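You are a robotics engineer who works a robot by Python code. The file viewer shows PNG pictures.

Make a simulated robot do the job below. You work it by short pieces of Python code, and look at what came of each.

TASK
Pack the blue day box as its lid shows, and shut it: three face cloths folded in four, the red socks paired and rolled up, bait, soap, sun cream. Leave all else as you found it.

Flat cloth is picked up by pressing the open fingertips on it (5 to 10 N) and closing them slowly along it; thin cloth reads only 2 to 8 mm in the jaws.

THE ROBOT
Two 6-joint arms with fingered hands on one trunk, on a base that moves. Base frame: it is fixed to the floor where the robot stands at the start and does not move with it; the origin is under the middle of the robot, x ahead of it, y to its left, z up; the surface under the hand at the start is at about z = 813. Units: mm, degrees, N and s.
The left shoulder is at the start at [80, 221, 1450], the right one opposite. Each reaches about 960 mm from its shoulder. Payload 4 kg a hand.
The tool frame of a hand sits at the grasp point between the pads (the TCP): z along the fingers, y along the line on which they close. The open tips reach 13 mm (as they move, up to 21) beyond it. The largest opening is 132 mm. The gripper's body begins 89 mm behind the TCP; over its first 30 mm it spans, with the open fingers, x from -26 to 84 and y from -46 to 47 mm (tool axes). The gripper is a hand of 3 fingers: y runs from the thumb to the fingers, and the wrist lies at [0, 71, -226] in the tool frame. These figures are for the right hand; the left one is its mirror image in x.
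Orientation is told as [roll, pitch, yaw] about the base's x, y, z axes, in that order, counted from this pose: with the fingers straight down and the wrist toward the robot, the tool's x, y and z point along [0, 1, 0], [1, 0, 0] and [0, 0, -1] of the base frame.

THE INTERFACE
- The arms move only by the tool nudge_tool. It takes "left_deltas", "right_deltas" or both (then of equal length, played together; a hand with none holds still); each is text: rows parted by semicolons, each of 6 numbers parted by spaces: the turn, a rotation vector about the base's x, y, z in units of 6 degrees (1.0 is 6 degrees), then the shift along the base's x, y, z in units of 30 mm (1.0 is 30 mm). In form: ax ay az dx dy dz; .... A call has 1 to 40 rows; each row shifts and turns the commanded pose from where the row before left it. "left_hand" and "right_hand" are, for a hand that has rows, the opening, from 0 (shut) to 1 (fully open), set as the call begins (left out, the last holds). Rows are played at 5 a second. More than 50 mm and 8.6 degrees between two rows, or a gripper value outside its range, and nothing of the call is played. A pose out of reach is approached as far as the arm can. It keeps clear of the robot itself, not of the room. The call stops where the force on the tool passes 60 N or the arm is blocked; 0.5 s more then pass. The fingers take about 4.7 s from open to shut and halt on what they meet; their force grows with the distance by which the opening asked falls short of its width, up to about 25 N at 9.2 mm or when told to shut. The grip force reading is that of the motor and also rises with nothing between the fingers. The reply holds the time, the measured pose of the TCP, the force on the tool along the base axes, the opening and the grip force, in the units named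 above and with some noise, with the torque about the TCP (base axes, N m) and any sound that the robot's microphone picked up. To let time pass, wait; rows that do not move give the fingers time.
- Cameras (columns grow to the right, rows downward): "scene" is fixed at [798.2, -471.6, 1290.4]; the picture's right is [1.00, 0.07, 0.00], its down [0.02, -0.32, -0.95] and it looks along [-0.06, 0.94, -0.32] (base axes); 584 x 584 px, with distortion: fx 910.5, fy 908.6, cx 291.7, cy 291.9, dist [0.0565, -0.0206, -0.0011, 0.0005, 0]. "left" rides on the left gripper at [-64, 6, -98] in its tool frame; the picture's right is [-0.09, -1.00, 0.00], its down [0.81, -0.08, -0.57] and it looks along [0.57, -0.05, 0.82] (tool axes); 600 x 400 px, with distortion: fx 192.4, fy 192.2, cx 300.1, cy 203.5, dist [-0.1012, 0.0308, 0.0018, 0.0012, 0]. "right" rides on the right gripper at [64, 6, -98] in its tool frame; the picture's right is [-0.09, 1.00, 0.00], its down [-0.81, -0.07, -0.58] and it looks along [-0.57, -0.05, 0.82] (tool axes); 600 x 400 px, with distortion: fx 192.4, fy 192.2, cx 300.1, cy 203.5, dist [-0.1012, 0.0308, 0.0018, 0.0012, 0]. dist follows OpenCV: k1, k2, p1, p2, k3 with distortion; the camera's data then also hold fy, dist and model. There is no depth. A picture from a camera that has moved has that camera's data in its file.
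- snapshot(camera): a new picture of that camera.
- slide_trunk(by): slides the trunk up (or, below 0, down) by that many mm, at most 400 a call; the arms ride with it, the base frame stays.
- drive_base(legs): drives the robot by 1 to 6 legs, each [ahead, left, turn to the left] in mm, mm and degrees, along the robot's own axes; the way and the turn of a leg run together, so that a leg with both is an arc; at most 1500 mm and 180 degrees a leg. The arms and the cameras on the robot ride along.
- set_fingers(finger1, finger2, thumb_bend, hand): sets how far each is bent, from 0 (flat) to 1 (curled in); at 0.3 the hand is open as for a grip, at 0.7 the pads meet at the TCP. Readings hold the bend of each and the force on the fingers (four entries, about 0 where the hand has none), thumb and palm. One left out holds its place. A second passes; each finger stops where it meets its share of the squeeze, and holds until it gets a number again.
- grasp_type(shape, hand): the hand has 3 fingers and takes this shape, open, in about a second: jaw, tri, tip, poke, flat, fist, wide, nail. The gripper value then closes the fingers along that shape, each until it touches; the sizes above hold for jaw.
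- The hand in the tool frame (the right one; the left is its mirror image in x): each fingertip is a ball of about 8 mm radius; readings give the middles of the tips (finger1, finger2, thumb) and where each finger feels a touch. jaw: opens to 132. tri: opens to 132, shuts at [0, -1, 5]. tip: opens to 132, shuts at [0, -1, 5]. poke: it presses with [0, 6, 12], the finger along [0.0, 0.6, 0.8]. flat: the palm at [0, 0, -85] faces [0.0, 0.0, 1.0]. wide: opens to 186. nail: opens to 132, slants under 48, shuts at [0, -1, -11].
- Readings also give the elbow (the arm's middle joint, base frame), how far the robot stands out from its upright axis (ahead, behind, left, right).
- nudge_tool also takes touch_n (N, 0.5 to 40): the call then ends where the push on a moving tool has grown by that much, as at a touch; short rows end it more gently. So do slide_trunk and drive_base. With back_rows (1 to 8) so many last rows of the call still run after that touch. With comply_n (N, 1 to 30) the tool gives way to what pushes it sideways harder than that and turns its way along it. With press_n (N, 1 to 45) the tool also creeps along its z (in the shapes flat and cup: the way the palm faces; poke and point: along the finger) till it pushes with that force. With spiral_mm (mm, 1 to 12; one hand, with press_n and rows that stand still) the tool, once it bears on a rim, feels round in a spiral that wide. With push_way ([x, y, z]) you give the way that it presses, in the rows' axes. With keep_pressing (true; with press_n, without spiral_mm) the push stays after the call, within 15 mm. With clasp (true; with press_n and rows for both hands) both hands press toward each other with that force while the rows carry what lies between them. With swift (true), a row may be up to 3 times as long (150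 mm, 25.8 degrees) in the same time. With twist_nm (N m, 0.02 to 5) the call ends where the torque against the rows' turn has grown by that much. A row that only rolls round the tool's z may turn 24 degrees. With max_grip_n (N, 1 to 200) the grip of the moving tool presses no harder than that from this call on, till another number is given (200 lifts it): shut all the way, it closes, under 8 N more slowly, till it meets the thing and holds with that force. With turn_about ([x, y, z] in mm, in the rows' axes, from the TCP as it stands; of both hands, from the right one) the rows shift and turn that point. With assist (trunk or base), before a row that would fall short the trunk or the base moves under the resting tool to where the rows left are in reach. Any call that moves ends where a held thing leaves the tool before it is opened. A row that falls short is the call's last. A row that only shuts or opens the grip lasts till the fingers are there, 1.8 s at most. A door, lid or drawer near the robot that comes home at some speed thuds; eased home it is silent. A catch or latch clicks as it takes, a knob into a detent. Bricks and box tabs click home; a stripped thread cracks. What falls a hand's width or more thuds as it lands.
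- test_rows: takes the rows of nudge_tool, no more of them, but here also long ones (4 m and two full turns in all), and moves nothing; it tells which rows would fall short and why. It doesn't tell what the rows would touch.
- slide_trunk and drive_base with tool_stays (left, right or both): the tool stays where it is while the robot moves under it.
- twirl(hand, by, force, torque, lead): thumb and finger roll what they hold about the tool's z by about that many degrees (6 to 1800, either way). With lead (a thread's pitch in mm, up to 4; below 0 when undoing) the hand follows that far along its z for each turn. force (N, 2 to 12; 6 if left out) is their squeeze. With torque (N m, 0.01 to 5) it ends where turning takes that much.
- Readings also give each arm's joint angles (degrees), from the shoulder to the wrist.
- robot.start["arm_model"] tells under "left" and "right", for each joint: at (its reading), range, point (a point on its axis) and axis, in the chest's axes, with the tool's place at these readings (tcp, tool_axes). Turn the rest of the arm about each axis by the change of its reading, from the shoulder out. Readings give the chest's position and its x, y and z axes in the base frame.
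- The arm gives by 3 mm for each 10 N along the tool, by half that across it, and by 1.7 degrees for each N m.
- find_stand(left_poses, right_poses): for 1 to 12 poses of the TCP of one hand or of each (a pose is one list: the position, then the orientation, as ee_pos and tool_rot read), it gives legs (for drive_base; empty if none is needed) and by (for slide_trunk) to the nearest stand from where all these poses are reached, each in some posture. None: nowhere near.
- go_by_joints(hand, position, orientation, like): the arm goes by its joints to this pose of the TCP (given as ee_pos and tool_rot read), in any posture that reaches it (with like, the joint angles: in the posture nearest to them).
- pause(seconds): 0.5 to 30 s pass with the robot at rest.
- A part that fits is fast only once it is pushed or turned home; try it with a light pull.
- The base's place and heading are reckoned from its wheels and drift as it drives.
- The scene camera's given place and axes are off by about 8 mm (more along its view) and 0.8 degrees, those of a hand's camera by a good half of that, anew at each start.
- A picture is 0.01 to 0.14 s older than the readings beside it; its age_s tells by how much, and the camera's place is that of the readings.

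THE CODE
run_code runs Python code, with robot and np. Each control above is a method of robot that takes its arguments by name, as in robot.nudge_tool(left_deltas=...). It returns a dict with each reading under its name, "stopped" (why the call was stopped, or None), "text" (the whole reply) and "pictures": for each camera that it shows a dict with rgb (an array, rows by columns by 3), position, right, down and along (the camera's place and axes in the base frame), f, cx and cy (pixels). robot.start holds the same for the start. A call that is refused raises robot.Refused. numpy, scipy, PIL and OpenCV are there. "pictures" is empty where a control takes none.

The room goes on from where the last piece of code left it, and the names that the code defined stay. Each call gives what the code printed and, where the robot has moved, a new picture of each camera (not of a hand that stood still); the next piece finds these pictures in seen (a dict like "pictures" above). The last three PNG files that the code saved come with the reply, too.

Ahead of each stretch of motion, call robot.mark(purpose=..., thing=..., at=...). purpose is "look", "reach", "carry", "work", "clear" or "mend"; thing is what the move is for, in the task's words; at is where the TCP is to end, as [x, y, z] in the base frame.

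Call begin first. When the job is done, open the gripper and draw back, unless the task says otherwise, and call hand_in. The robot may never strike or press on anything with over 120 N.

Request:
begin()

```text
The code runs in /workdir/runs/start0.
time: 0.0
left_ee_pos: [728.5, 221.4, 987.6]
left_tool_rot: [0.0, -28.6, 0.0]
left_force: [0.0, 0.0, 0.0]
left_moment: [0.0, 0.0, 0.0]
left_finger_gap: 132.0
left_grip_force: 0.1
left_shape: jaw
left_bend: [0.3, 0.3, 0.3]
left_finger forces: [0.0, 0.0, 0.0, 0.0, 0.1, 0.0]
left_fingertips: [[-12.1, 74.2, 5.3], [11.1, 73.5, 5.1], [-0.2, -75.4, 3.2]]
left_joint angles: [0.0, 37.2, 0.0, 67.2, 0.0, -115.6, 0.0]
left_elbow: [337.0, 221.0, 1174.0]
right_ee_pos: [668.3, -30.0, 985.6]
right_tool_rot: [0.0, 0.0, 0.0]
right_force: [0.0, 0.0, 0.0]
right_moment: [0.0, 0.0, 0.0]
right_finger_gap: 132.0
right_grip_force: 0.0
right_shape: jaw
right_bend: [0.3, 0.3, 0.3]
right_finger forces: [0.0, 0.0, 0.0, 0.0, 0.0, 0.0]
right_fingertips: [[12.3, 74.1, 5.1], [-12.0, 73.8, 5.5], [0.2, -74.5, 4.3]]
right_joint angles: [-16.2, 65.5, 0.0, 11.3, 11.4, -115.0, 17.4]
right_elbow: [423.0, -121.1, 1329.0]
trunk travel left (down, up): [-702.0, 138.0]
robot x, y, heading: [-0.3, -0.7, 0.1]
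stands out: [810.0, 290.0, 290.0, 310.0]
chest position: [5.7, 0.9, 1449.8]
chest axes: [[1.0, 0.0, -0.0039], [0.0, 1.0, -0.0006], [0.0039, 0.0006, 1.0]]
at 0 s; pictures: scene, right, left
```

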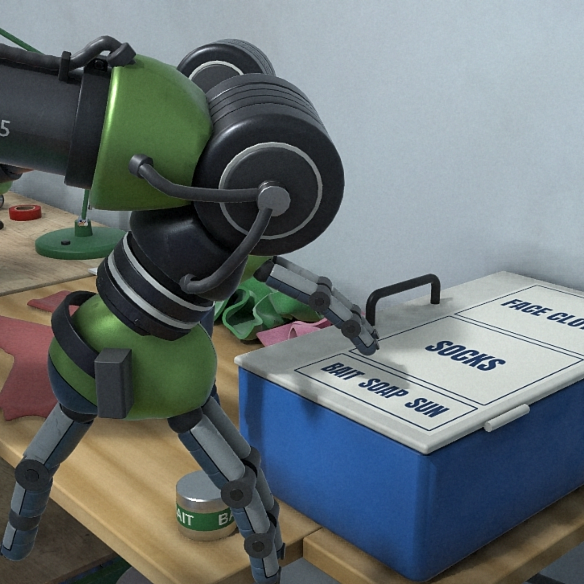

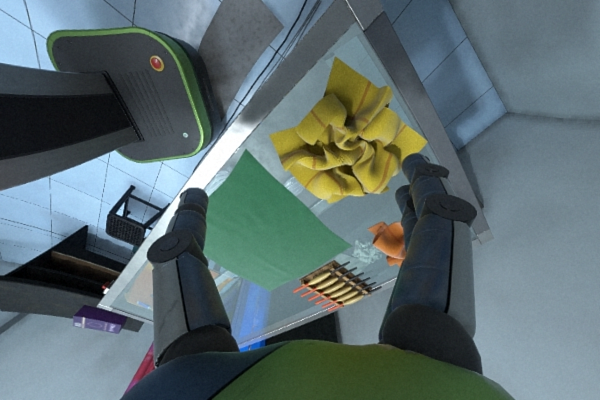

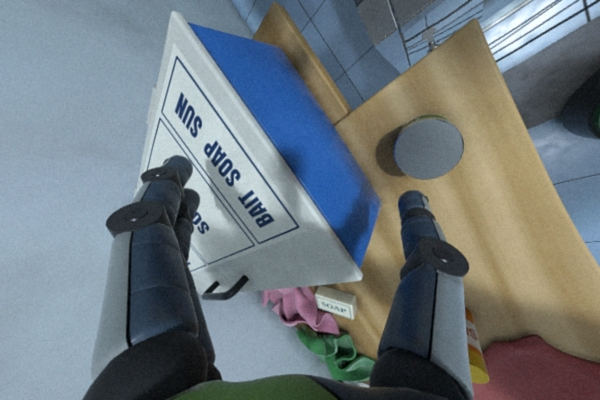

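```python
import numpy as np, cv2
from PIL import Image
s=robot.start
print(s.keys())
for k,v in s['pictures'].items():
    print(k,{a:(b if a!='rgb' else b.shape) for a,b in v.items()})
print(s['arm_model'])
def save(p,name,sc=2,crop=None):
    im=Image.fromarray(p['rgb'])
    if crop: im=im.crop(crop)
    im=im.resize((int(im.width*sc),int(im.height*sc)),Image.LANCZOS)
    im.save(name)
for k in s['pictures']: save(s['pictures'][k],f's0_{k}.png',2.3 if k!='scene' else 2)
```

```text
dict_keys(['stopped', 'text', 'time', 'left_ee_pos', 'left_tool_rot', 'left_force', 'left_moment', 'left_finger_gap', 'left_grip_force', 'left_shape', 'left_bend', 'left_finger forces', 'left_fingertips', 'left_joint angles', 'left_elbow', 'right_ee_pos', 'right_tool_rot', 'right_force', 'right_moment', 'right_finger_gap', 'right_grip_force', 'right_shape', 'right_bend', 'right_finger forces', 'right_fingertips', 'right_joint angles', 'right_elbow', 'trunk travel left (down, up)', 'robot x, y, heading', 'stands out', 'chest position', 'chest axes', 'pictures', 'arm_model'])
scene {'position': array([ 798.2, -471.6, 1290.4]), 'right': array([0.9978, 0.0663, 0.    ]), 'down': array([ 0.0215, -0.3237, -0.9459]), 'along': array([-0.0627,  0.9438, -0.3244]), 'f': 910.5, 'cx': 291.7, 'cy': 291.9, 'fy': 908.6, 'dist': array([ 0.0565, -0.0206, -0.0011,  0.0005,  0.    ]), 'model': 'radial', 'age_s': 0.022, 'rgb': (584, 584, 3)}
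right {'position': array([ 673.7,   33.1, 1083.3]), 'right': array([ 9.957e-01, -9.350e-02,  2.000e-04]), 'down': array([-0.0766, -0.8144,  0.5752]), 'along': array([-0.0537, -0.5727, -0.818 ]), 'f': 192.4, 'cx': 300.1, 'cy': 203.5, 'fy': 192.2, 'dist': array([-0.1012,  0.0308,  0.0018,  0.0012,  0.    ]), 'model': 'radial', 'age_s': 0.019, 'rgb': (400, 600, 3)}
left {'position': array([ 687.5,  157.2, 1075.9]), 'right': array([-0.874 , -0.0915, -0.4772]), 'down': array([-0.341 ,  0.8153,  0.468 ]), 'along': array([ 0.3462,  0.5718, -0.7437]), 'f': 192.4, 'cx': 300.1, 'cy': 203.5, 'fy': 192.2, 'dist': array([-0.1012,  0.0308,  0.0018,  0.0012,  0.    ]), 'model': 'radial', 'age_s': 0.022, 'rgb': (400, 600, 3)}
{'left': {'at': [0.0, 37.2, 0.0, 67.19, 0.0, -115.55, 0.01], 'range': [[-107.0, 107.0], [-66.0, 124.0], [0.0, 0.0], [2.0, 147.0], [-164.0, 164.0], [-115.0, 115.0], [-172.0, 172.0]], 'point': [[73.9, 219.9, 104.2], [74.3, 220.0, 0.6], [142.7, 220.0, -88.8], [332.3, 220.1, -274.2], [447.8, 220.1, -283.3], [672.8, 220.1, -224.6], [659.6, 220.2, -293.3]], 'axis': [[-0.0039, -0.0006, 1.0], [0.0, -1.0, -0.0006], [0.0, 0.0, 0.0], [0.0, -1.0, -0.0006], [-0.9676, 0.0001, -0.2524], [0.0, -1.0, -0.0005], [0.1897, -0.0005, 0.9818]], 'slides': [False, False, False, False, False, False, False], 'tcp': [720.6, 220.3, -456.1], 'tool_axes': [[-0.0001, 1.0, 0.0006], [0.8741, -0.0002, 0.4858], [0.4858, 0.0005, -0.8741]]}, 'right': {'at': [-16.21, 65.53, 0.0, 11.28, 11.35, -115.03, 17.4], 'range': [[-107.0, 107.0], [-66.0, 124.0], [0.0, 0.0], [2.0, 147.0], [-164.0, 164.0], [-115.0, 115.0], [-172.0, 172.0]], 'point': [[73.9, -221.7, 103.9], [74.3, -221.7, 0.3], [172.8, -193.1, -45.9], [417.6, -121.9, -119.1], [511.8, -94.6, -180.6], [729.5, -31.3, -232.8], [684.9, -31.3, -286.7]], 'axis':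 [[0.0039, 0.0006, -1.0], [0.2792, -0.9602, 0.0005], [0.0, 0.0, 0.0], [0.2792, -0.9602, 0.0005], [0.9358, 0.2719, -0.2243], [0.2313, -0.9539, -0.1913], [-0.637, 0.0001, -0.7708]], 'slides': [False, False, False, False, False, False, False], 'tcp': [660.5, -31.2, -458.9], 'tool_axes': [[-0.0008, 1.0, 0.0008], [1.0, 0.0008, 0.0075], [0.0075, 0.0008, -1.0]]}}
at 0 s; pictures: s0_scene.png, s0_right.png, s0_left.png
```

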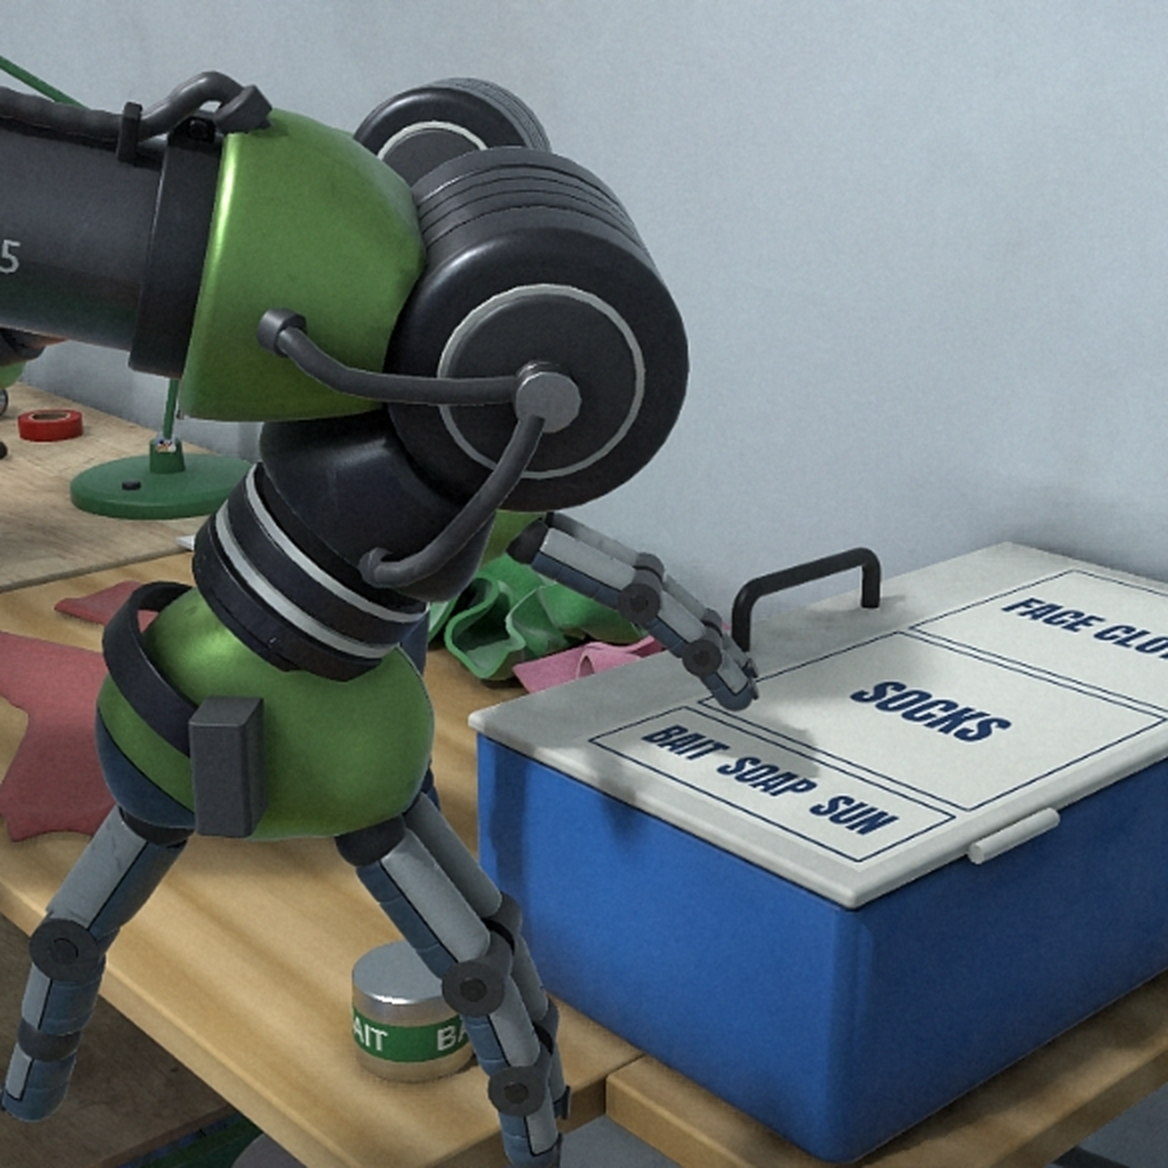

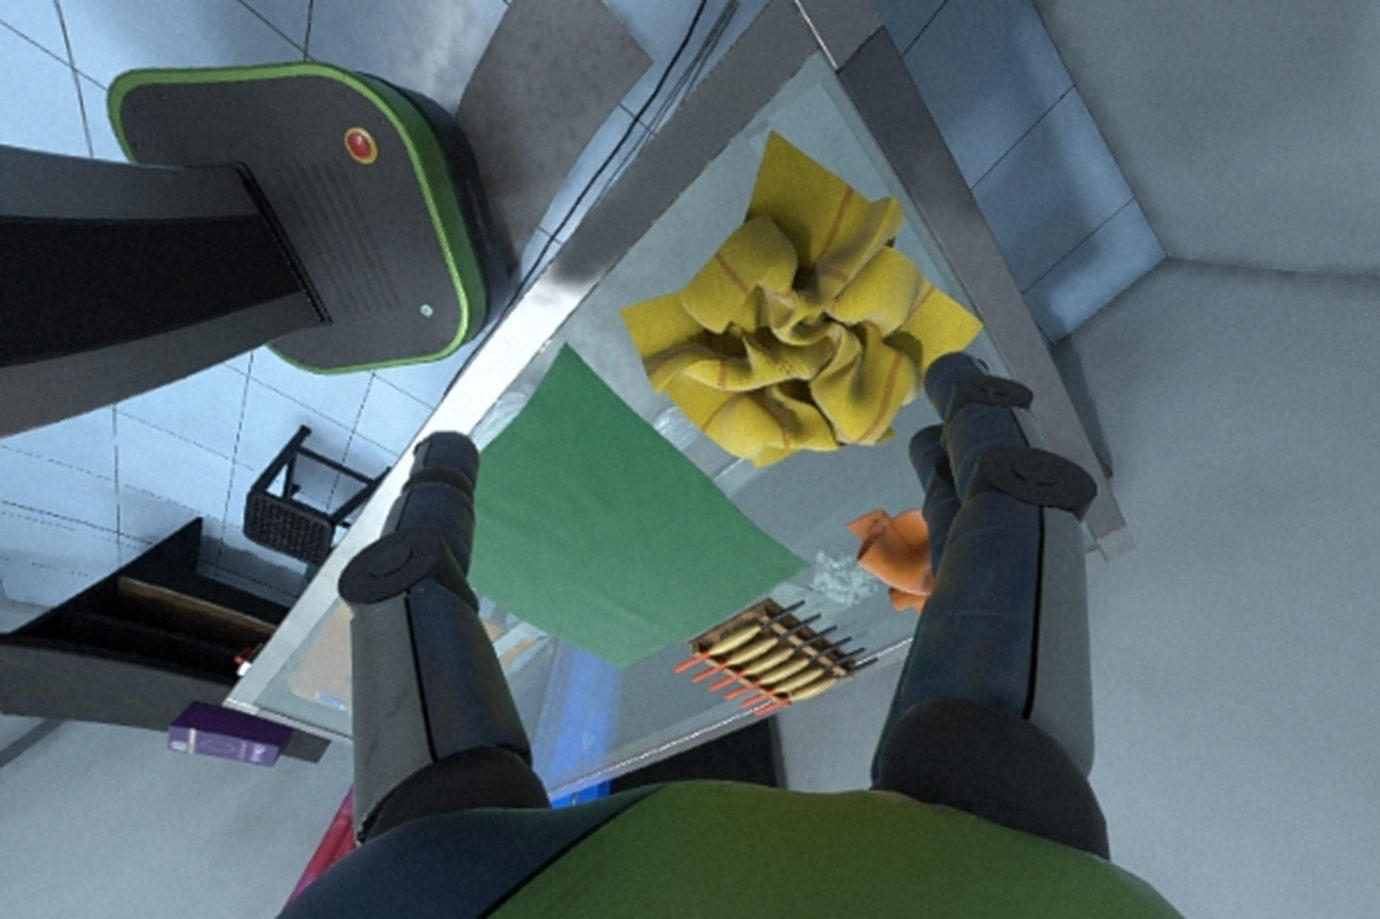

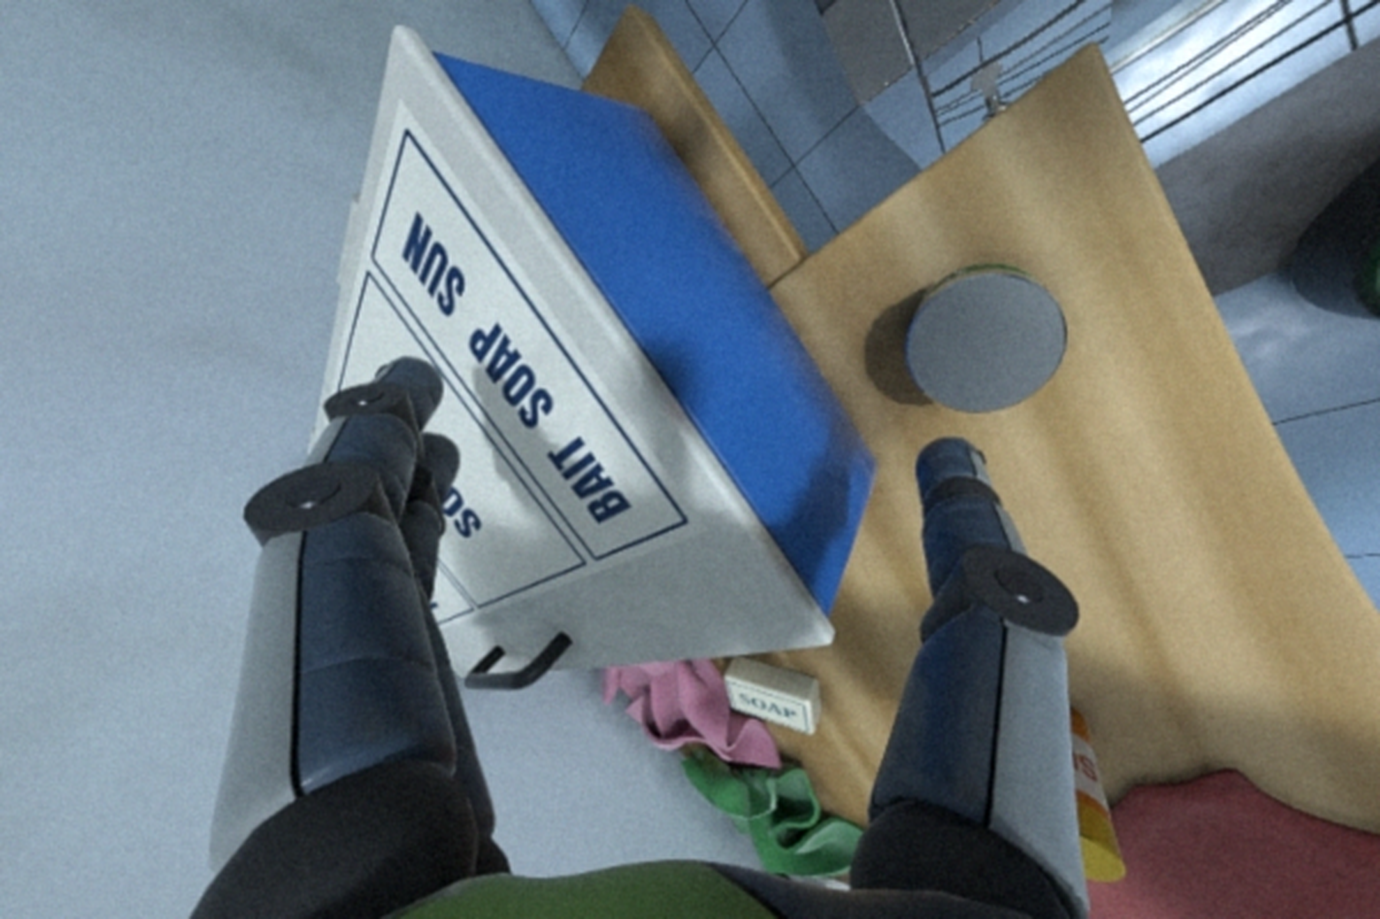

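```python
def Kd(p):
    return np.array([[p['f'],0,p['cx']],[0,p.get('fy',p['f']),p['cy']],[0,0,1.]]), np.array(p.get('dist',np.zeros(5)),float)
def Rc(p): return np.array([p['right'],p['down'],p['along']],float)
def proj(p,P):
    P=np.asarray(P,float).reshape(-1,3)
    c=(P-p['position'])@Rc(p).T
    K,d=Kd(p)
    z=np.where(c[:,2]>1e-3,c[:,2],np.nan)
    x=c[:,0]/z;y=c[:,1]/z;r2=x*x+y*y
    k1,k2,p1,p2,k3=d
    rad=1+k1*r2+k2*r2*r2+k3*r2**3
    xd=x*rad+2*p1*x*y+p2*(r2+2*x*x); yd=y*rad+p1*(r2+2*y*y)+2*p2*x*y
    return np.stack([K[0,0]*xd+K[0,2],K[1,1]*yd+K[1,2]],1)
def ray(p,u,v):
    K,d=Kd(p)
    q=cv2.undistortPointsIter(np.array([[[u,v]]],float),K,d,None,None,(3,100,1e-9))[0,0]
    r=np.array([q[0],q[1],1.])@Rc(p)
    return r/np.linalg.norm(r)
def onz(p,u,v,z):
    r=ray(p,u,v); t=(z-p['position'][2])/r[2]
    return np.array(p['position'])+t*r
def tri(obs):
    A=np.zeros((3,3));b=np.zeros(3)
    for p,u,v in obs:
        r=ray(p,u,v);M=np.eye(3)-np.outer(r,r);A+=M;b+=M@p['position']
    X=np.linalg.solve(A,b)
    return X,[round(float(np.linalg.norm(np.cross(X-p['position'],ray(p,u,v)))),1) for p,u,v in obs]
def ortho(p,z,xr,yr,res=1.0,name=None,grid=100):
    # up = +x, left = +y
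    xs=np.arange(xr[1],xr[0],-res); ys=np.arange(yr[1],yr[0],-res)
    X,Y=np.meshgrid(xs,ys,indexing='ij')
    uv=proj(p,np.stack([X.ravel(),Y.ravel(),np.full(X.size,z)],1))
    uv=np.nan_to_num(uv,nan=-10).clip(-50,5000).astype(np.float32)
    im=cv2.remap(p['rgb'],uv[:,0].reshape(X.shape),uv[:,1].reshape(X.shape),cv2.INTER_CUBIC)
    im=np.ascontiguousarray(im)
    if grid:
        ov=im.copy()
        for x in np.arange(np.ceil(xr[0]/grid)*grid,xr[1],grid):
            r=int(round((xr[1]-x)/res)); cv2.line(ov,(0,r),(im.shape[1],r),(255,255,255),1); cv2.putText(im,str(int(x)),(2,r-2),0,0.45,(255,255,0),1);cv2.putText(ov,str(int(x)),(2,r-2),0,0.45,(255,255,0),1)
        for y in np.arange(np.ceil(yr[0]/grid)*grid,yr[1],grid):
            c=int(round((yr[1]-y)/res)); cv2.line(ov,(c,0),(c,im.shape[0]),(255,255,255),1); cv2.putText(im,str(int(y)),(c+2,12),0,0.45,(255,255,0),1);cv2.putText(ov,str(int(y)),(c+2,12),0,0.45,(255,255,0),1)
        im=cv2.addWeighted(im,0.7,ov,0.3,0)
    if name: Image.fromarray(im).save(name)
    return im
P0=s['pictures']
ortho(P0['right'],813,(0,1400),(-1400,300),1.4,'o_r.png')
ortho(P0['left'],813,(100,1400),(-100,1400),1.2,'o_l.png')
ortho(P0['scene'],813,(100,1400),(-100,1700),1.4,'o_s.png')
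```

```text
at 0 s; pictures: o_r.png, o_l.png, o_s.png
```

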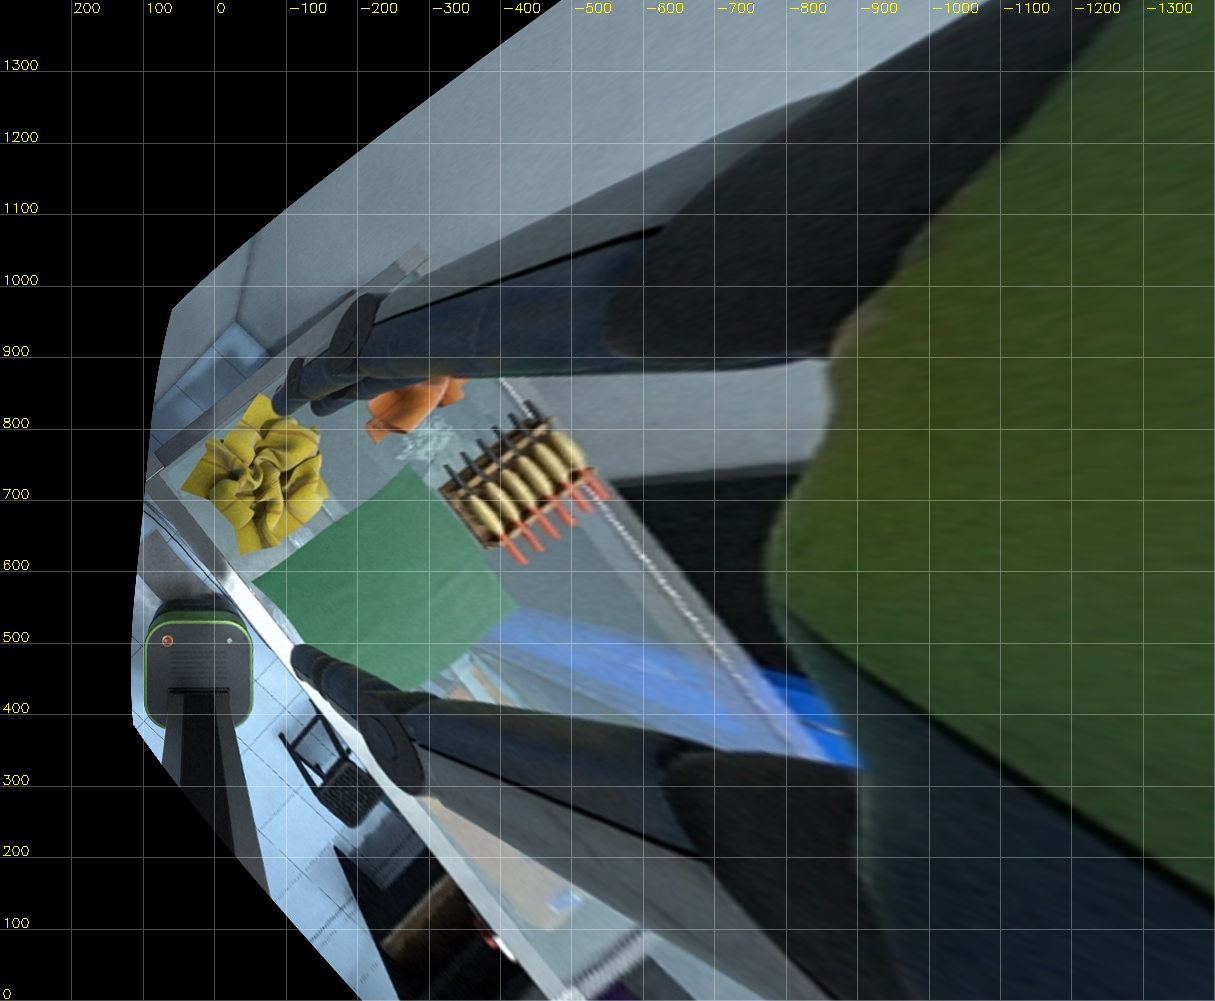

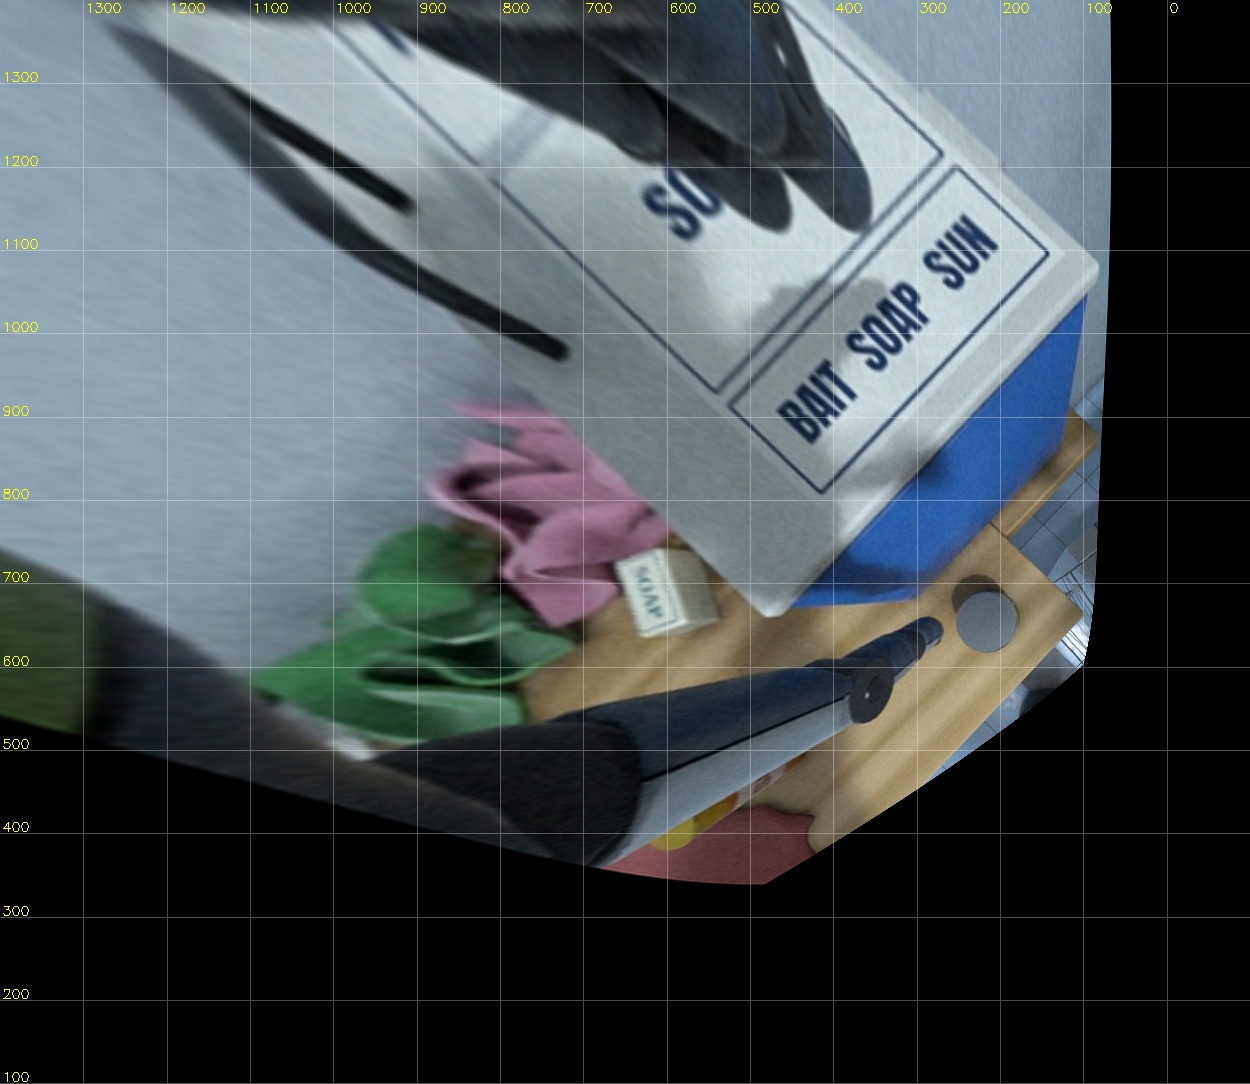

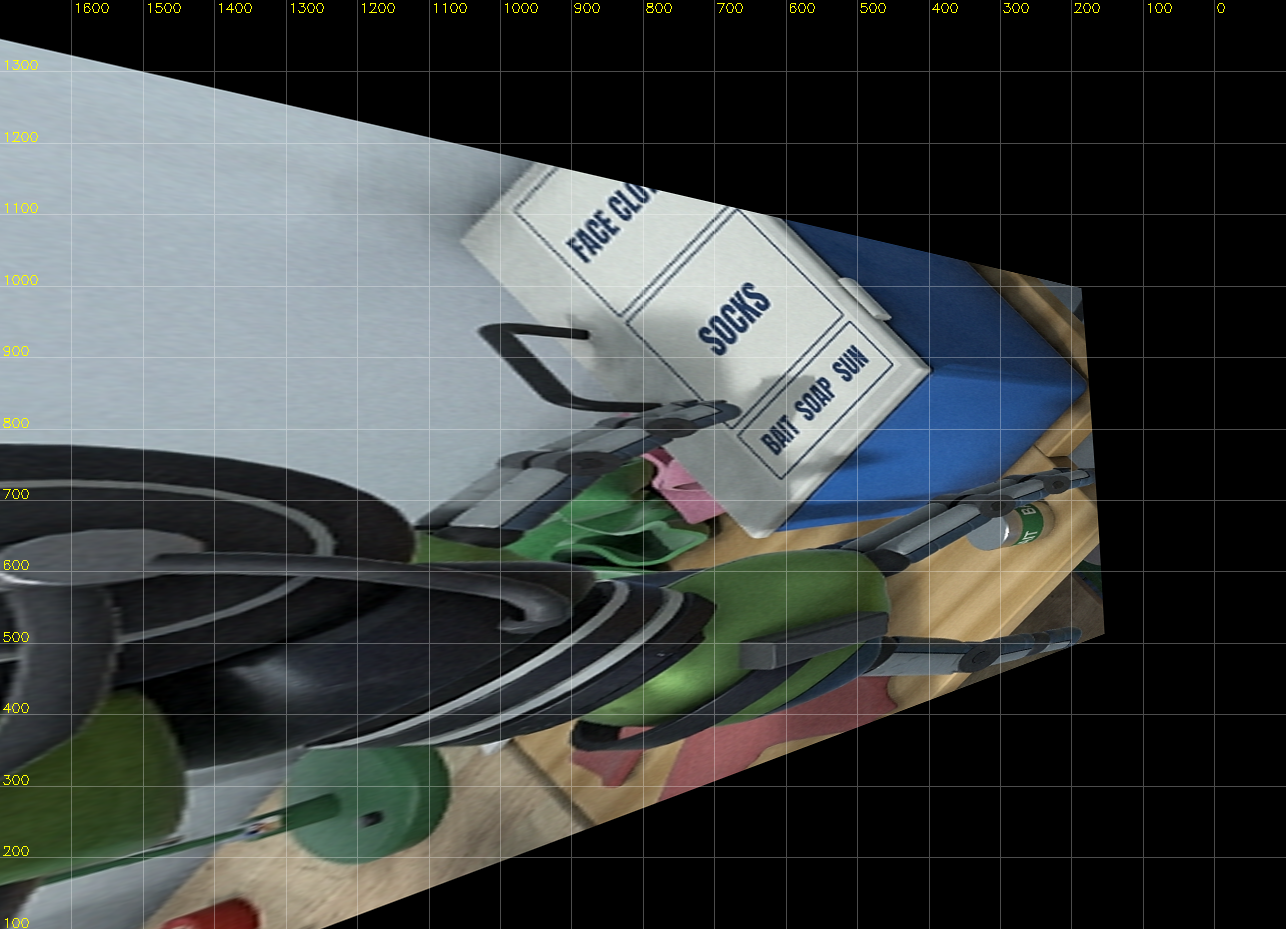

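```python
from scipy.spatial.transform import Rotation as Rot, Slerp
from scipy.optimize import least_squares
R0=np.array([[0,1,0],[1,0,0],[0,0,-1.]]).T
def RPY(rpy): return Rot.from_euler('xyz',rpy,degrees=True).as_matrix()@R0
def toRPY(R): return Rot.from_matrix(R@R0.T).as_euler('xyz',degrees=True)
AM=s['arm_model']
JI=[0,1,3,4,5,6]
def rotm(a,t):
    a=np.asarray(a,float);a=a/np.linalg.norm(a)
    K=np.array([[0,-a[2],a[1]],[a[2],0,-a[0]],[-a[1],a[0],0]])
    t=np.radians(t);return np.eye(3)+np.sin(t)*K+(1-np.cos(t))*K@K
def fk_chest(h,q,full=False):
    m=AM[h];R=np.eye(3);t=np.zeros(3);pts=[];axs=[]
    for j in JI:
        p=np.array(m['point'][j]);a=np.array(m['axis'][j])
        pts.append(R@p+t);axs.append(R@a)
        Rj=rotm(a,q[j]-m['at'][j]);tj=p-Rj@p
        t=R@tj+t;R=R@Rj
    P=R@np.array(m['tcp'])+t;RR=R@np.array(m['tool_axes']).T
    return (P,RR,pts,axs) if full else (P,RR)
ST={'r':s}
def chest(r=None):
    r=r or ST['r'];return np.array(r['chest position']),np.array(r['chest axes']).T
def fk(h,q,ch=None):
    c,C=ch or chest();P,R=fk_chest(h,q);return c+C@P,C@R
for h in('left','right'):
    P,R=fk(h,s[h+'_joint angles']);print(P,toRPY(R))
def ik(h,P,R,q0,ch=None,it=60,lim=True):
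    c,C=ch or chest();Pc=C.T@(np.asarray(P,float)-c);Rcx=C.T@R
    q=np.array(q0,float);rg=np.array(AM[h]['range'])
    for i in range(it):
        p,r,pts,axs=fk_chest(h,q,True)
        e=np.r_[Pc-p,Rot.from_matrix(Rcx@r.T).as_rotvec()*300]
        if np.linalg.norm(e)<0.05:break
        J=np.array([np.r_[np.cross(a,p-pt),a*300] for a,pt in zip(axs,pts)]).T
        dq=np.degrees(np.linalg.solve(J.T@J+100*np.eye(6),J.T@e))
        m=np.abs(dq).max()
        if m>20:dq*=20/m
        q[JI]+=dq
        if lim:q=np.clip(q,rg[:,0],rg[:,1])
    p,r=fk_chest(h,q)
    return q,np.linalg.norm(Pc-p),np.degrees(np.linalg.norm(Rot.from_matrix(Rcx@r.T).as_rotvec()))
def margin(h,q):
    rg=np.array(AM[h]['range']);return min(min(q[j]-rg[j,0],rg[j,1]-q[j]) for j in JI)
def ikall(h,P,R,ch=None):
    out=[]
    for j5 in(-120,-50,0,50,120):
      for j6 in(-70,70):
        for j7 in(-120,0,120):
            q,e,a=ik(h,P,R,[0,40,0,60,j5,j6,j7],ch)
            if e<1 and a<0.5 and not any(np.abs(q-o).max()<2 for o in out):out.append(q)
    return out
np.set_printoptions(precision=1,suppress=True,linewidth=160)
for yaw in(0,45,90,135,180,-45,-90,-135):
    print(yaw,ikall('left',[550,400,850],RPY([0,0,yaw])))
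# box lid corners
sc,lf=P0['scene'],P0['left']
for n,a,b in[('c_front_near',(235.5,358),(833/2.3,636/2.3)),('c_hinge_near',(426,447),(400/2.3,28/2.3)),('handle near foot',(371,326),(566/2.3,638/2.3)),('handle far foot',(435.5,303),(499/2.3,651/2.3)),('frame1',(294.5,370),(686/2.3,522/2.3)),('frame2',(430,430),(407/2.3,130/2.3))]:
    print(n,tri([(sc,*a),(lf,*b)]))
```

```text
[724.35102219 220.91049231 990.7842587 ] [-4.34283073e-03 -2.88006116e+01 -2.96575396e-03]
[664.38487246 -30.47915815 988.09271582] [ 0.06232844 -0.21170972  0.01849795]
0 []
45 []
90 [array([  28. ,   24.8,    0. ,   63.2,   36.2, -105.9,   66.6]), array([  28. ,   24.8,    0. ,   63.1, -143.8,  105.9, -113.4])]
135 [array([ 28.6,  15.2,   0. ,  77.4,  38.6, -81.6, 104.3]), array([  28.6,   15.2,    0. ,   77.3, -141.4,   81.6,  -75.7])]
180 [array([  24.2,    8.6,    0. ,   86.1, -162. ,   58.6,  -28.6]), array([ 24.2,   8.6,   0. ,  86.2,  17.9, -58.6, 151.5])]
-45 [array([  13.9,   25.5,    0. ,   62.1,  -35.2, -107.4,  -63.8]), array([ 14. ,  25.5,   0. ,  62.1, 144.7, 107.4, 116.2])]
-90 [array([  13. ,   15.9,    0. ,   76.4,  -39.1,  -83.5, -101.5]), array([ 13. ,  15.9,   0. ,  76.4, 140.9,  83.5,  78.5])]
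-135 [array([  17.1,    8.9,    0. ,   85.8,  -20.4,  -59.8, -147.3]), array([ 17.1,   8.9,   0. ,  85.8, 159.6,  59.8,  32.7])]
c_front_near (array([684.6, 303.4, 955.9]), [9.8, 9.8])
c_hinge_near (array([855.4, 126.5, 965.1]), [2.3, 2.3])
handle near foot (array([822.5, 424.4, 949.5]), [3.0, 3.0])
handle far foot (array([894. , 490.8, 955.8]), [5.3, 5.3])
frame1 (array([747.7, 281.8, 953.5]), [4.1, 4.1])
frame2 (array([860.5, 151.6, 966.3]), [1.9, 1.9])
at 0 s; pictures: none, as the robot has not moved
```

```python
def upd(r):
    ST['r']=r;return r
def pose(h,r=None):
    r=r or ST['r'];return np.array(r[h+'_ee_pos'],float),RPY(r[h+'_tool_rot'])
def asR(o): 
    o=np.asarray(o,float);return o if o.shape==(3,3) else RPY(o)
def ang(Ra,Rb): return np.degrees(np.linalg.norm(Rot.from_matrix(Rb@Ra.T).as_rotvec()))
def path(h,wps,step=35,astep=6,n=None,start=None,smooth=0):
    """poses along waypoints [(P,R),...]; corners rounded by smooth passes"""
    pts=[start or pose(h)]+[(np.array(p,float),asR(o)) for p,o in wps]
    L=[max(np.linalg.norm(b[0]-a[0])/step,ang(a[1],b[1])/astep,1e-6) for a,b in zip(pts,pts[1:])]
    S=np.r_[0,np.cumsum(L)]
    N=n or max(1,int(np.ceil(S[-1]-1e-6)))
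    sl=Slerp(S,Rot.from_matrix([p[1] for p in pts]))
    ts=np.linspace(0,S[-1],N+1);ts[-1]=S[-1]
    PP=np.array([np.interp(ts,S,[p[0][k] for p in pts]) for k in range(3)]).T
    for _ in range(smooth):
        PP[1:-1]=0.25*PP[:-2]+0.5*PP[1:-1]+0.25*PP[2:]
    return [(PP[i],sl(ts[i]).as_matrix()) for i in range(N+1)]
def rows(ps):
    out=[]
    for a,b in zip(ps,ps[1:]):
        rv=np.degrees(Rot.from_matrix(b[1]@a[1].T).as_rotvec())/6;d=(b[0]-a[0])/30
        out.append(' '.join('%.4f'%v for v in np.r_[rv,d]))
    return '; '.join(out)
def chk(h,ps,q0=None,ch=None,verbose=True):
    q=np.array(q0 if q0 is not None else ST['r'][h+'_joint angles'],float);worst=0;mm=999;dj=0;Q=[]
    for P,R in ps:
        q2,e,a=ik(h,P,R,q,ch);dj=max(dj,np.abs(q2-q).max());q=q2;worst=max(worst,e,a*5);mm=min(mm,margin(h,q));Q.append(q)
    if verbose:print(h,'n',len(ps)-1,'err %.1f margin %.1f maxdj %.1f'%(worst,mm,dj),'end q',q)
    return Q
def brief(r,hs=('left','right')):
    print('t',r['time'],'stopped:',r['stopped'])
    for h in hs:
        print(h,'pos',r[h+'_ee_pos'],'rot',r[h+'_tool_rot'],'F',r[h+'_force'],'gap',r[h+'_finger_gap'],'grip',r[h+'_grip_force'],'q',r[h+'_joint angles'])
    for l in r['text'].split('\n'):
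        if any(w in l.lower() for w in('sound','heard','short','click','thud')):print('  >>',l)
PIC=[]
def run(L=None,Rr=None,lh=None,rh=None,quiet=False,**kw):
    if L is not None and Rr is not None:
        n=max(len(L),len(Rr));L=L+[L[-1]]*(n-len(L));Rr=Rr+[Rr[-1]]*(n-len(Rr))
    if L is not None:kw['left_deltas']=rows(L)
    if Rr is not None:kw['right_deltas']=rows(Rr)
    if lh is not None:kw['left_hand']=lh
    if rh is not None:kw['right_hand']=rh
    r=upd(robot.nudge_tool(**kw))
    if r['pictures']:PIC.append(r['pictures'])
    if not quiet:brief(r,[h for h,x in(('left',L),('right',Rr)) if x is not None])
    return r
def ori(yaw,pitch=0,roll=0): return RPY([roll,pitch,yaw])
L=path('left',[((560,380,1150),ori(45,-35))],n=10)
Rr=path('right',[((540,-170,1150),ori(-45,-35))],n=10)
chk('left',L);chk('right',Rr)
print(robot.test_rows(left_deltas=rows(L),right_deltas=rows(Rr))['text'])
```

```text
left n 10 err 202.4 margin 0.0 maxdj 7.9 end q [  14.9   27.7    0.   123.6    6.  -115.    35.5]
right n 10 err 658.3 margin 0.0 maxdj 188.7 end q [ -17.3   51.5    0.    77.1   38.8 -115.  -172. ]
left hand would fall short: row 1, 2, 3, 4, 5, 6, 7, 8, 9, 10 (row 1: joint 5 at its end (1 is at the shoulder); short by 26.0 mm and 4.0 degrees; no clear posture reaches the last pose from here; with assist the robot looks for a place from which the rows are in reach)
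right hand would fall short: row 1, 2, 3, 4, 5, 6, 7, 8, 9, 10 (row 1: joint 3 at its end (1 is at the shoulder); short by 23.0 mm and 5.0 degrees; no clear posture reaches the last pose from here; with assist the robot looks for a place from which the rows are in reach)
left fingertips at the last pose, as now bent (base frame): [[611.0, 416.0, 1189.0], [594.0, 433.0, 1189.0], [516.0, 338.0, 1104.0]]
right fingertips at the last pose, as now bent (base frame): [[589.0, -208.0, 1190.0], [572.0, -225.0, 1190.0], [494.0, -130.0, 1105.0]]
at 0 s; pictures: scene
```

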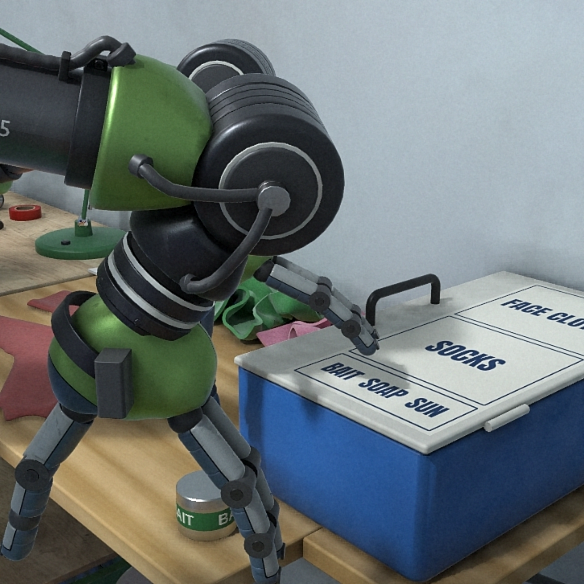

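```python
def tilt(R,axis,deg): return rotm(axis,deg)@R
def jpath(h,qs,step=35,astep=6.5,n=None):
    q0=np.array(ST['r'][h+'_joint angles'],float)
    P0_,R0_=pose(h);Pf,Rf=fk(h,q0);off=P0_-Pf
    Q=[q0]+[np.array(q,float) for q in qs];D=[]
    for a,b in zip(Q,Q[1:]):
        for t in np.linspace(0,1,41)[1:]:
            P,R=fk(h,a+(b-a)*t);D.append((P+off,R))
    return path(h,D,step,astep,n)
for h,P,yaw,ax in[('left',(480,440,1100),-45,(1,-1,0)),('right',(480,-250,1100),40,(-0.79,-0.62,0))]:
  for dy in(0,-20,20):
    for t in(0,15,30):
        R=tilt(ori(yaw+dy),ax,t)
        q,e,a=ik(h,P,R,s[h+'_joint angles'])
        print(h,yaw+dy,t,R[:,2].round(2),q,round(e),round(a),round(margin(h,q)))
```

```text
left -45 0 [ 0.  0. -1.] [  19.4   27.2    0.   105.2  -56.9 -115.  -105.9] 81 21 0
left -45 15 [ 0.2  0.2 -1. ] [  16.9   19.1    0.   115.6  -56.6 -115.   -95.4] 48 13 0
left -45 30 [ 0.3  0.3 -0.9] [  13.5   10.6    0.   122.7  -57.5 -115.   -83. ] 9 2 0
left -65 0 [ 0.  0. -1.] [  19.6   23.3    0.   110.2  -51.2 -115.  -118.3] 38 10 0
left -65 15 [ 0.2  0.2 -1. ] [  16.4   15.3    0.   119.3  -53.6 -115.  -108.9] 2 0 0
left -65 30 [ 0.3  0.3 -0.9] [  12.4    6.7    0.   125.3  -57.7 -104.7  -96.8] 0 0 10
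left -25 0 [ 0.  0. -1.] [  19.2   31.6    0.   100.6  -60.1 -115.   -92.8] 129 34 0
left -25 15 [ 0.2  0.2 -1. ] [  17.2   23.1    0.   112.8  -57.  -115.   -81.4] 99 26 0
left -25 30 [ 0.3  0.3 -0.9] [  14.8   14.1    0.   121.2  -54.2 -115.   -68.1] 59 15 0
right 40 0 [ 0.  0. -1.] [ -15.1  124.     0.     2.   164.  -115.  -172. ] 804 90 0
right 40 15 [ 0.2 -0.2 -1. ] [-17.5 124.    0.    2.   86.3  54.5 172. ] 955 114 0
right 40 30 [ 0.3 -0.4 -0.9] [-20.4 124.    0.    2.   90.4  58.9 172. ] 945 98 0
right 20 0 [ 0.  0. -1.] [  -8.7  124.     0.     2.   164.  -115.  -172. ] 796 85 0
right 20 15 [ 0.2 -0.2 -1. ] [-16.2 124.    0.    2.  109.3  53.9 172. ] 931 111 0
right 20 30 [ 0.3 -0.4 -0.9] [-20.1 124.    0.    2.  103.1  58.  172. ] 932 98 0
right 60 0 [ 0.  0. -1.] [-10.9 124.    0.    2.   99.2  46.6 172. ] 950 121 0
right 60 15 [ 0.2 -0.2 -1. ] [-18.  124.    0.    2.   71.3  61.4 172. ] 962 114 0
right 60 30 [ 0.3 -0.4 -0.9] [-19.1 124.    0.    2.   94.8  58.3 172. ] 939 97 0
at 0 s; pictures: none, as the robot has not moved
```

```python
GEO={}
for h in('left','right'):
    P,R,pts,axs=fk_chest(h,np.zeros(7),True)
    W=pts[4];sh=pts[1];el=pts[2]
    GEO[h]=dict(sh=sh,el=el,W=W,wt=R.T@(W-P),axs=axs,R=R)
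    print(h,sh,el,W,GEO[h]['wt'],np.round(axs,2).tolist(),np.linalg.norm(el-sh),np.linalg.norm(W-el))
def wrap(a): return (a+180)%360-180
def ika(h,P,R,ch=None):
    """closed form seeds, both wrist branches; no limits applied"""
    c,C=ch or chest();g=GEO[h];Pc=C.T@(np.asarray(P,float)-c);Rx=C.T@R
    W=Pc+Rx@g['wt'];d=W-g['sh']
    sg=np.sign(g['axs'][0][2]);j1=sg*np.degrees(np.arctan2(d[1],d[0]))
    r=np.hypot(d[0],d[1]);z=d[2]
    a=g['el']-g['sh'];b=g['W']-g['el'];l1=np.hypot(a[0],a[2]);l2=np.hypot(b[0],b[2])
    cs=(r*r+z*z-l1*l1-l2*l2)/(2*l1*l2)
    if cs>1:return []
    be=np.arccos(max(cs,-1));a0=np.arctan2(a[2],a[0]);b0=np.arctan2(b[2],b[0])
    th1=np.arctan2(z,r)-np.arctan2(l2*np.sin(be),l1+l2*np.cos(be))
    j2=np.degrees(th1-a0);j4=np.degrees(be-(b0-a0))
    ax=g['axs'];R3=rotm(ax[0],j1)@rotm(ax[1],j2)@rotm(ax[2],j4)
    M=R3.T@Rx@g['R'].T
    u=ax[3]/np.linalg.norm(ax[3]);v=ax[4]-u*(ax[4]@u);v/=np.linalg.norm(v);B=np.array([u,v,np.cross(u,v)]).T
    e=Rot.from_matrix(B.T@M@B).as_euler('XYX',degrees=True);s7=np.sign(ax[5]@u)
    return [np.array([j1,j2,0,j4,e[0],e[1],s7*e[2]]),np.array([j1,j2,0,j4,wrap(e[0]+180),-e[1],s7*wrap(e[2]+180)])]
for h in('left','right'):
    print(ika(h,*fk(h,s[h+'_joint angles'])),s[h+'_joint angles'])
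def neg(h,P,R,ch=None):
    o=ika(h,P,R,ch)
    return o[1] if o else None
for h,P,yaw,ax,sg in[('left',(500,460,1080),-45,(1,-1,0),-1),('right',(500,-250,1080),40,(-0.79,-0.62,0),1)]:
  for dy in(0,20,40):
    for t in(0,15,30):
        R=tilt(ori(yaw+sg*dy),ax,t);q=neg(h,P,R)
        print(h,yaw+sg*dy,t,R[:,2].round(2),q,round(margin(h,q)))
```

```text
left [ 74.3 220.    0.6] [ 113.7  220.2 -374.3] [  77.1  220.4 -716.4] [  -0.1   70.7 -225.6] [[-0.0, -0.0, 1.0], [0.0, -1.0, -0.0], [0.0, -1.0, -0.0], [-0.0, -0.0, 1.0], [0.0, -1.0, -0.0], [-0.0, -0.0, 1.0]] 376.9337474941717 344.0936064503378
right [  74.3 -221.7    0.3] [ 113.7 -221.4 -374.6] [  77.1 -221.3 -716.7] [   0.    70.7 -225.6] [[0.0, 0.0, -1.0], [0.0, -1.0, -0.0], [0.0, -1.0, -0.0], [0.0, 0.0, -1.0], [0.0, -1.0, -0.0], [0.0, 0.0, -1.0]] 376.9234537674725 344.11960522777673
[array([  0. ,  37.2,   0. ,  67.2, 180. , 115.6, 180. ]), array([   0. ,   37.2,    0. ,   67.2,   -0. , -115.6,   -0. ])] [0.0, 37.2, 0.0, 67.2, 0.0, -115.6, 0.0]
[] [-16.2, 65.5, 0.0, 11.3, 11.4, -115.0, 17.4]
left -45 0 [ 0.  0. -1.] [  21.9   27.6    0.    98.3  -51.4 -130.9 -100.2] -16
left -45 15 [ 0.2  0.2 -1. ] [  19.    20.1    0.   109.1  -52.6 -123.2  -91.2] -8
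left -45 30 [ 0.3  0.3 -0.9] [  15.6   11.9    0.   116.8  -54.7 -113.6  -79.7] 1
left -65 0 [ 0.  0. -1.] [  21.2   24.5    0.   103.6  -48.  -120.4 -114.4] -5
left -65 15 [ 0.2  0.2 -1. ] [  18.2   16.7    0.   113.2  -51.1 -111.5 -105.7] 4
left -65 30 [ 0.3  0.3 -0.9] [  14.7    8.2    0.   119.5  -55.7 -100.8  -94. ] 14
left -85 0 [ 0.  0. -1.] [  21.6   21.4    0.   108.6  -41.2 -110.6 -128.4] 4
left -85 15 [ 0.2  0.2 -1. ] [  18.4   13.1    0.   117.3  -45.9  -99.9 -120.2] 15
left -85 30 [ 0.3  0.3 -0.9] [  14.9    4.3    0.   122.4  -53.   -87.5 -108.4] 25
right 40 0 [ 0.  0. -1.] [  -2.    23.4    0.   105.3  -54.7 -151.   -81.9] -36
right 40 15 [ 0.2 -0.2 -1. ] [  -8.1   18.7    0.   111.3  -61.6 -144.5  -74. ] -29
right 40 30 [ 0.3 -0.4 -0.9] [ -14.5   13.5    0.   114.3  -68.  -137.6  -63.6] -23
right 60 0 [ 0.  0. -1.] [  -4.    21.2    0.   109.   -56.5 -140.3  -97.8] -25
right 60 15 [ 0.2 -0.2 -1. ] [ -10.4   16.1    0.   113.9  -64.9 -133.4  -90.3] -18
right 60 30 [ 0.3 -0.4 -0.9] [ -16.9   10.9    0.   115.7  -73.1 -126.8  -80.1] -12
right 80 0 [ 0.  0. -1.] [  -5.3   18.3    0.   113.5  -53.6 -129.6 -111.1] -15
right 80 15 [ 0.2 -0.2 -1. ] [ -12.1   13.     0.   117.4  -63.8 -122.  -104.1] -7
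right 80 30 [ 0.3 -0.4 -0.9] [ -18.7    7.6    0.   118.1  -74.1 -115.1  -94.4] 0
at 0 s; pictures: none, as the robot has not moved
```

```python
robot.mark(purpose="look",thing="face cloths and red socks",at=[728,221,1118])
r=upd(robot.slide_trunk(by=130));brief(r);print(r['chest position'],r['trunk travel left (down, up)'])
```

```text
t 2.0 stopped: None
left pos [728.2, 221.1, 1116.4] rot [-0.1, -28.5, 0.0] F [0.0, 0.1, 0.0] gap 132.0 grip 0.1 q [0.0, 37.2, 0.0, 67.0, 0.0, -115.5, 0.0]
right pos [667.2, -30.5, 1114.5] rot [-0.1, 0.2, 0.1] F [-0.4, -0.5, 0.0] gap 132.0 grip 0.0 q [-16.2, 65.4, 0.0, 11.3, 11.4, -115.1, 17.4]
[5.6, 0.7, 1579.4] [-832.0, 8.0]
at 2 s; pictures: scene, right, left
```

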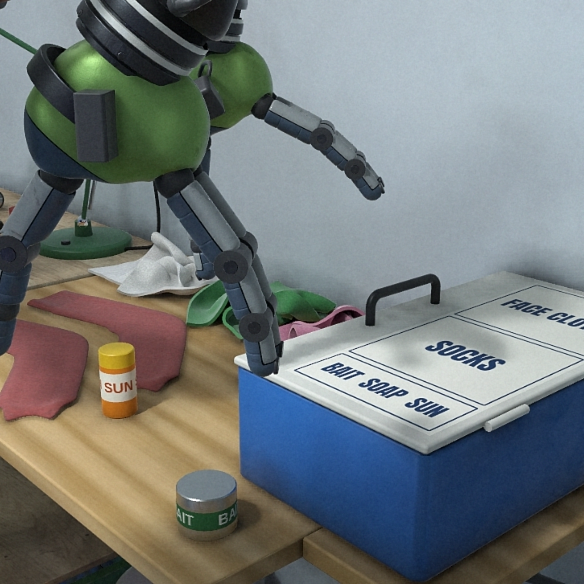

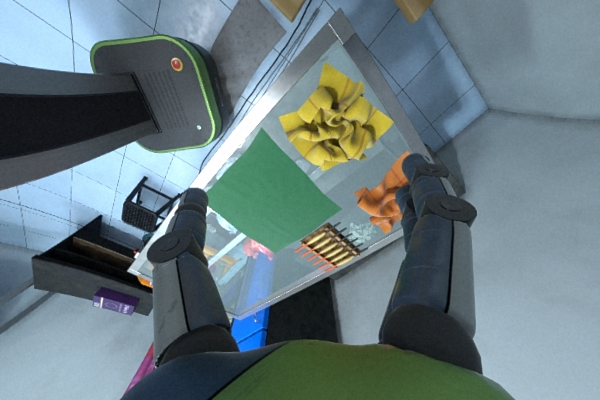

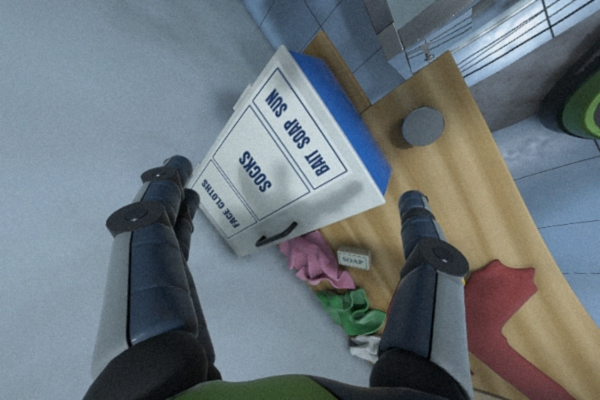

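```python
P1=dict(seen)
save(P1['scene'],'a.png',3.2,(0,180,400,440))
save(P1['right'],'b.png',4,(100,30,450,350))
ortho(P1['right'],813,(-100,1200),(-900,300),1.1,'o_r.png')
```

```text
at 2 s; pictures: a.png, b.png, o_r.png
```

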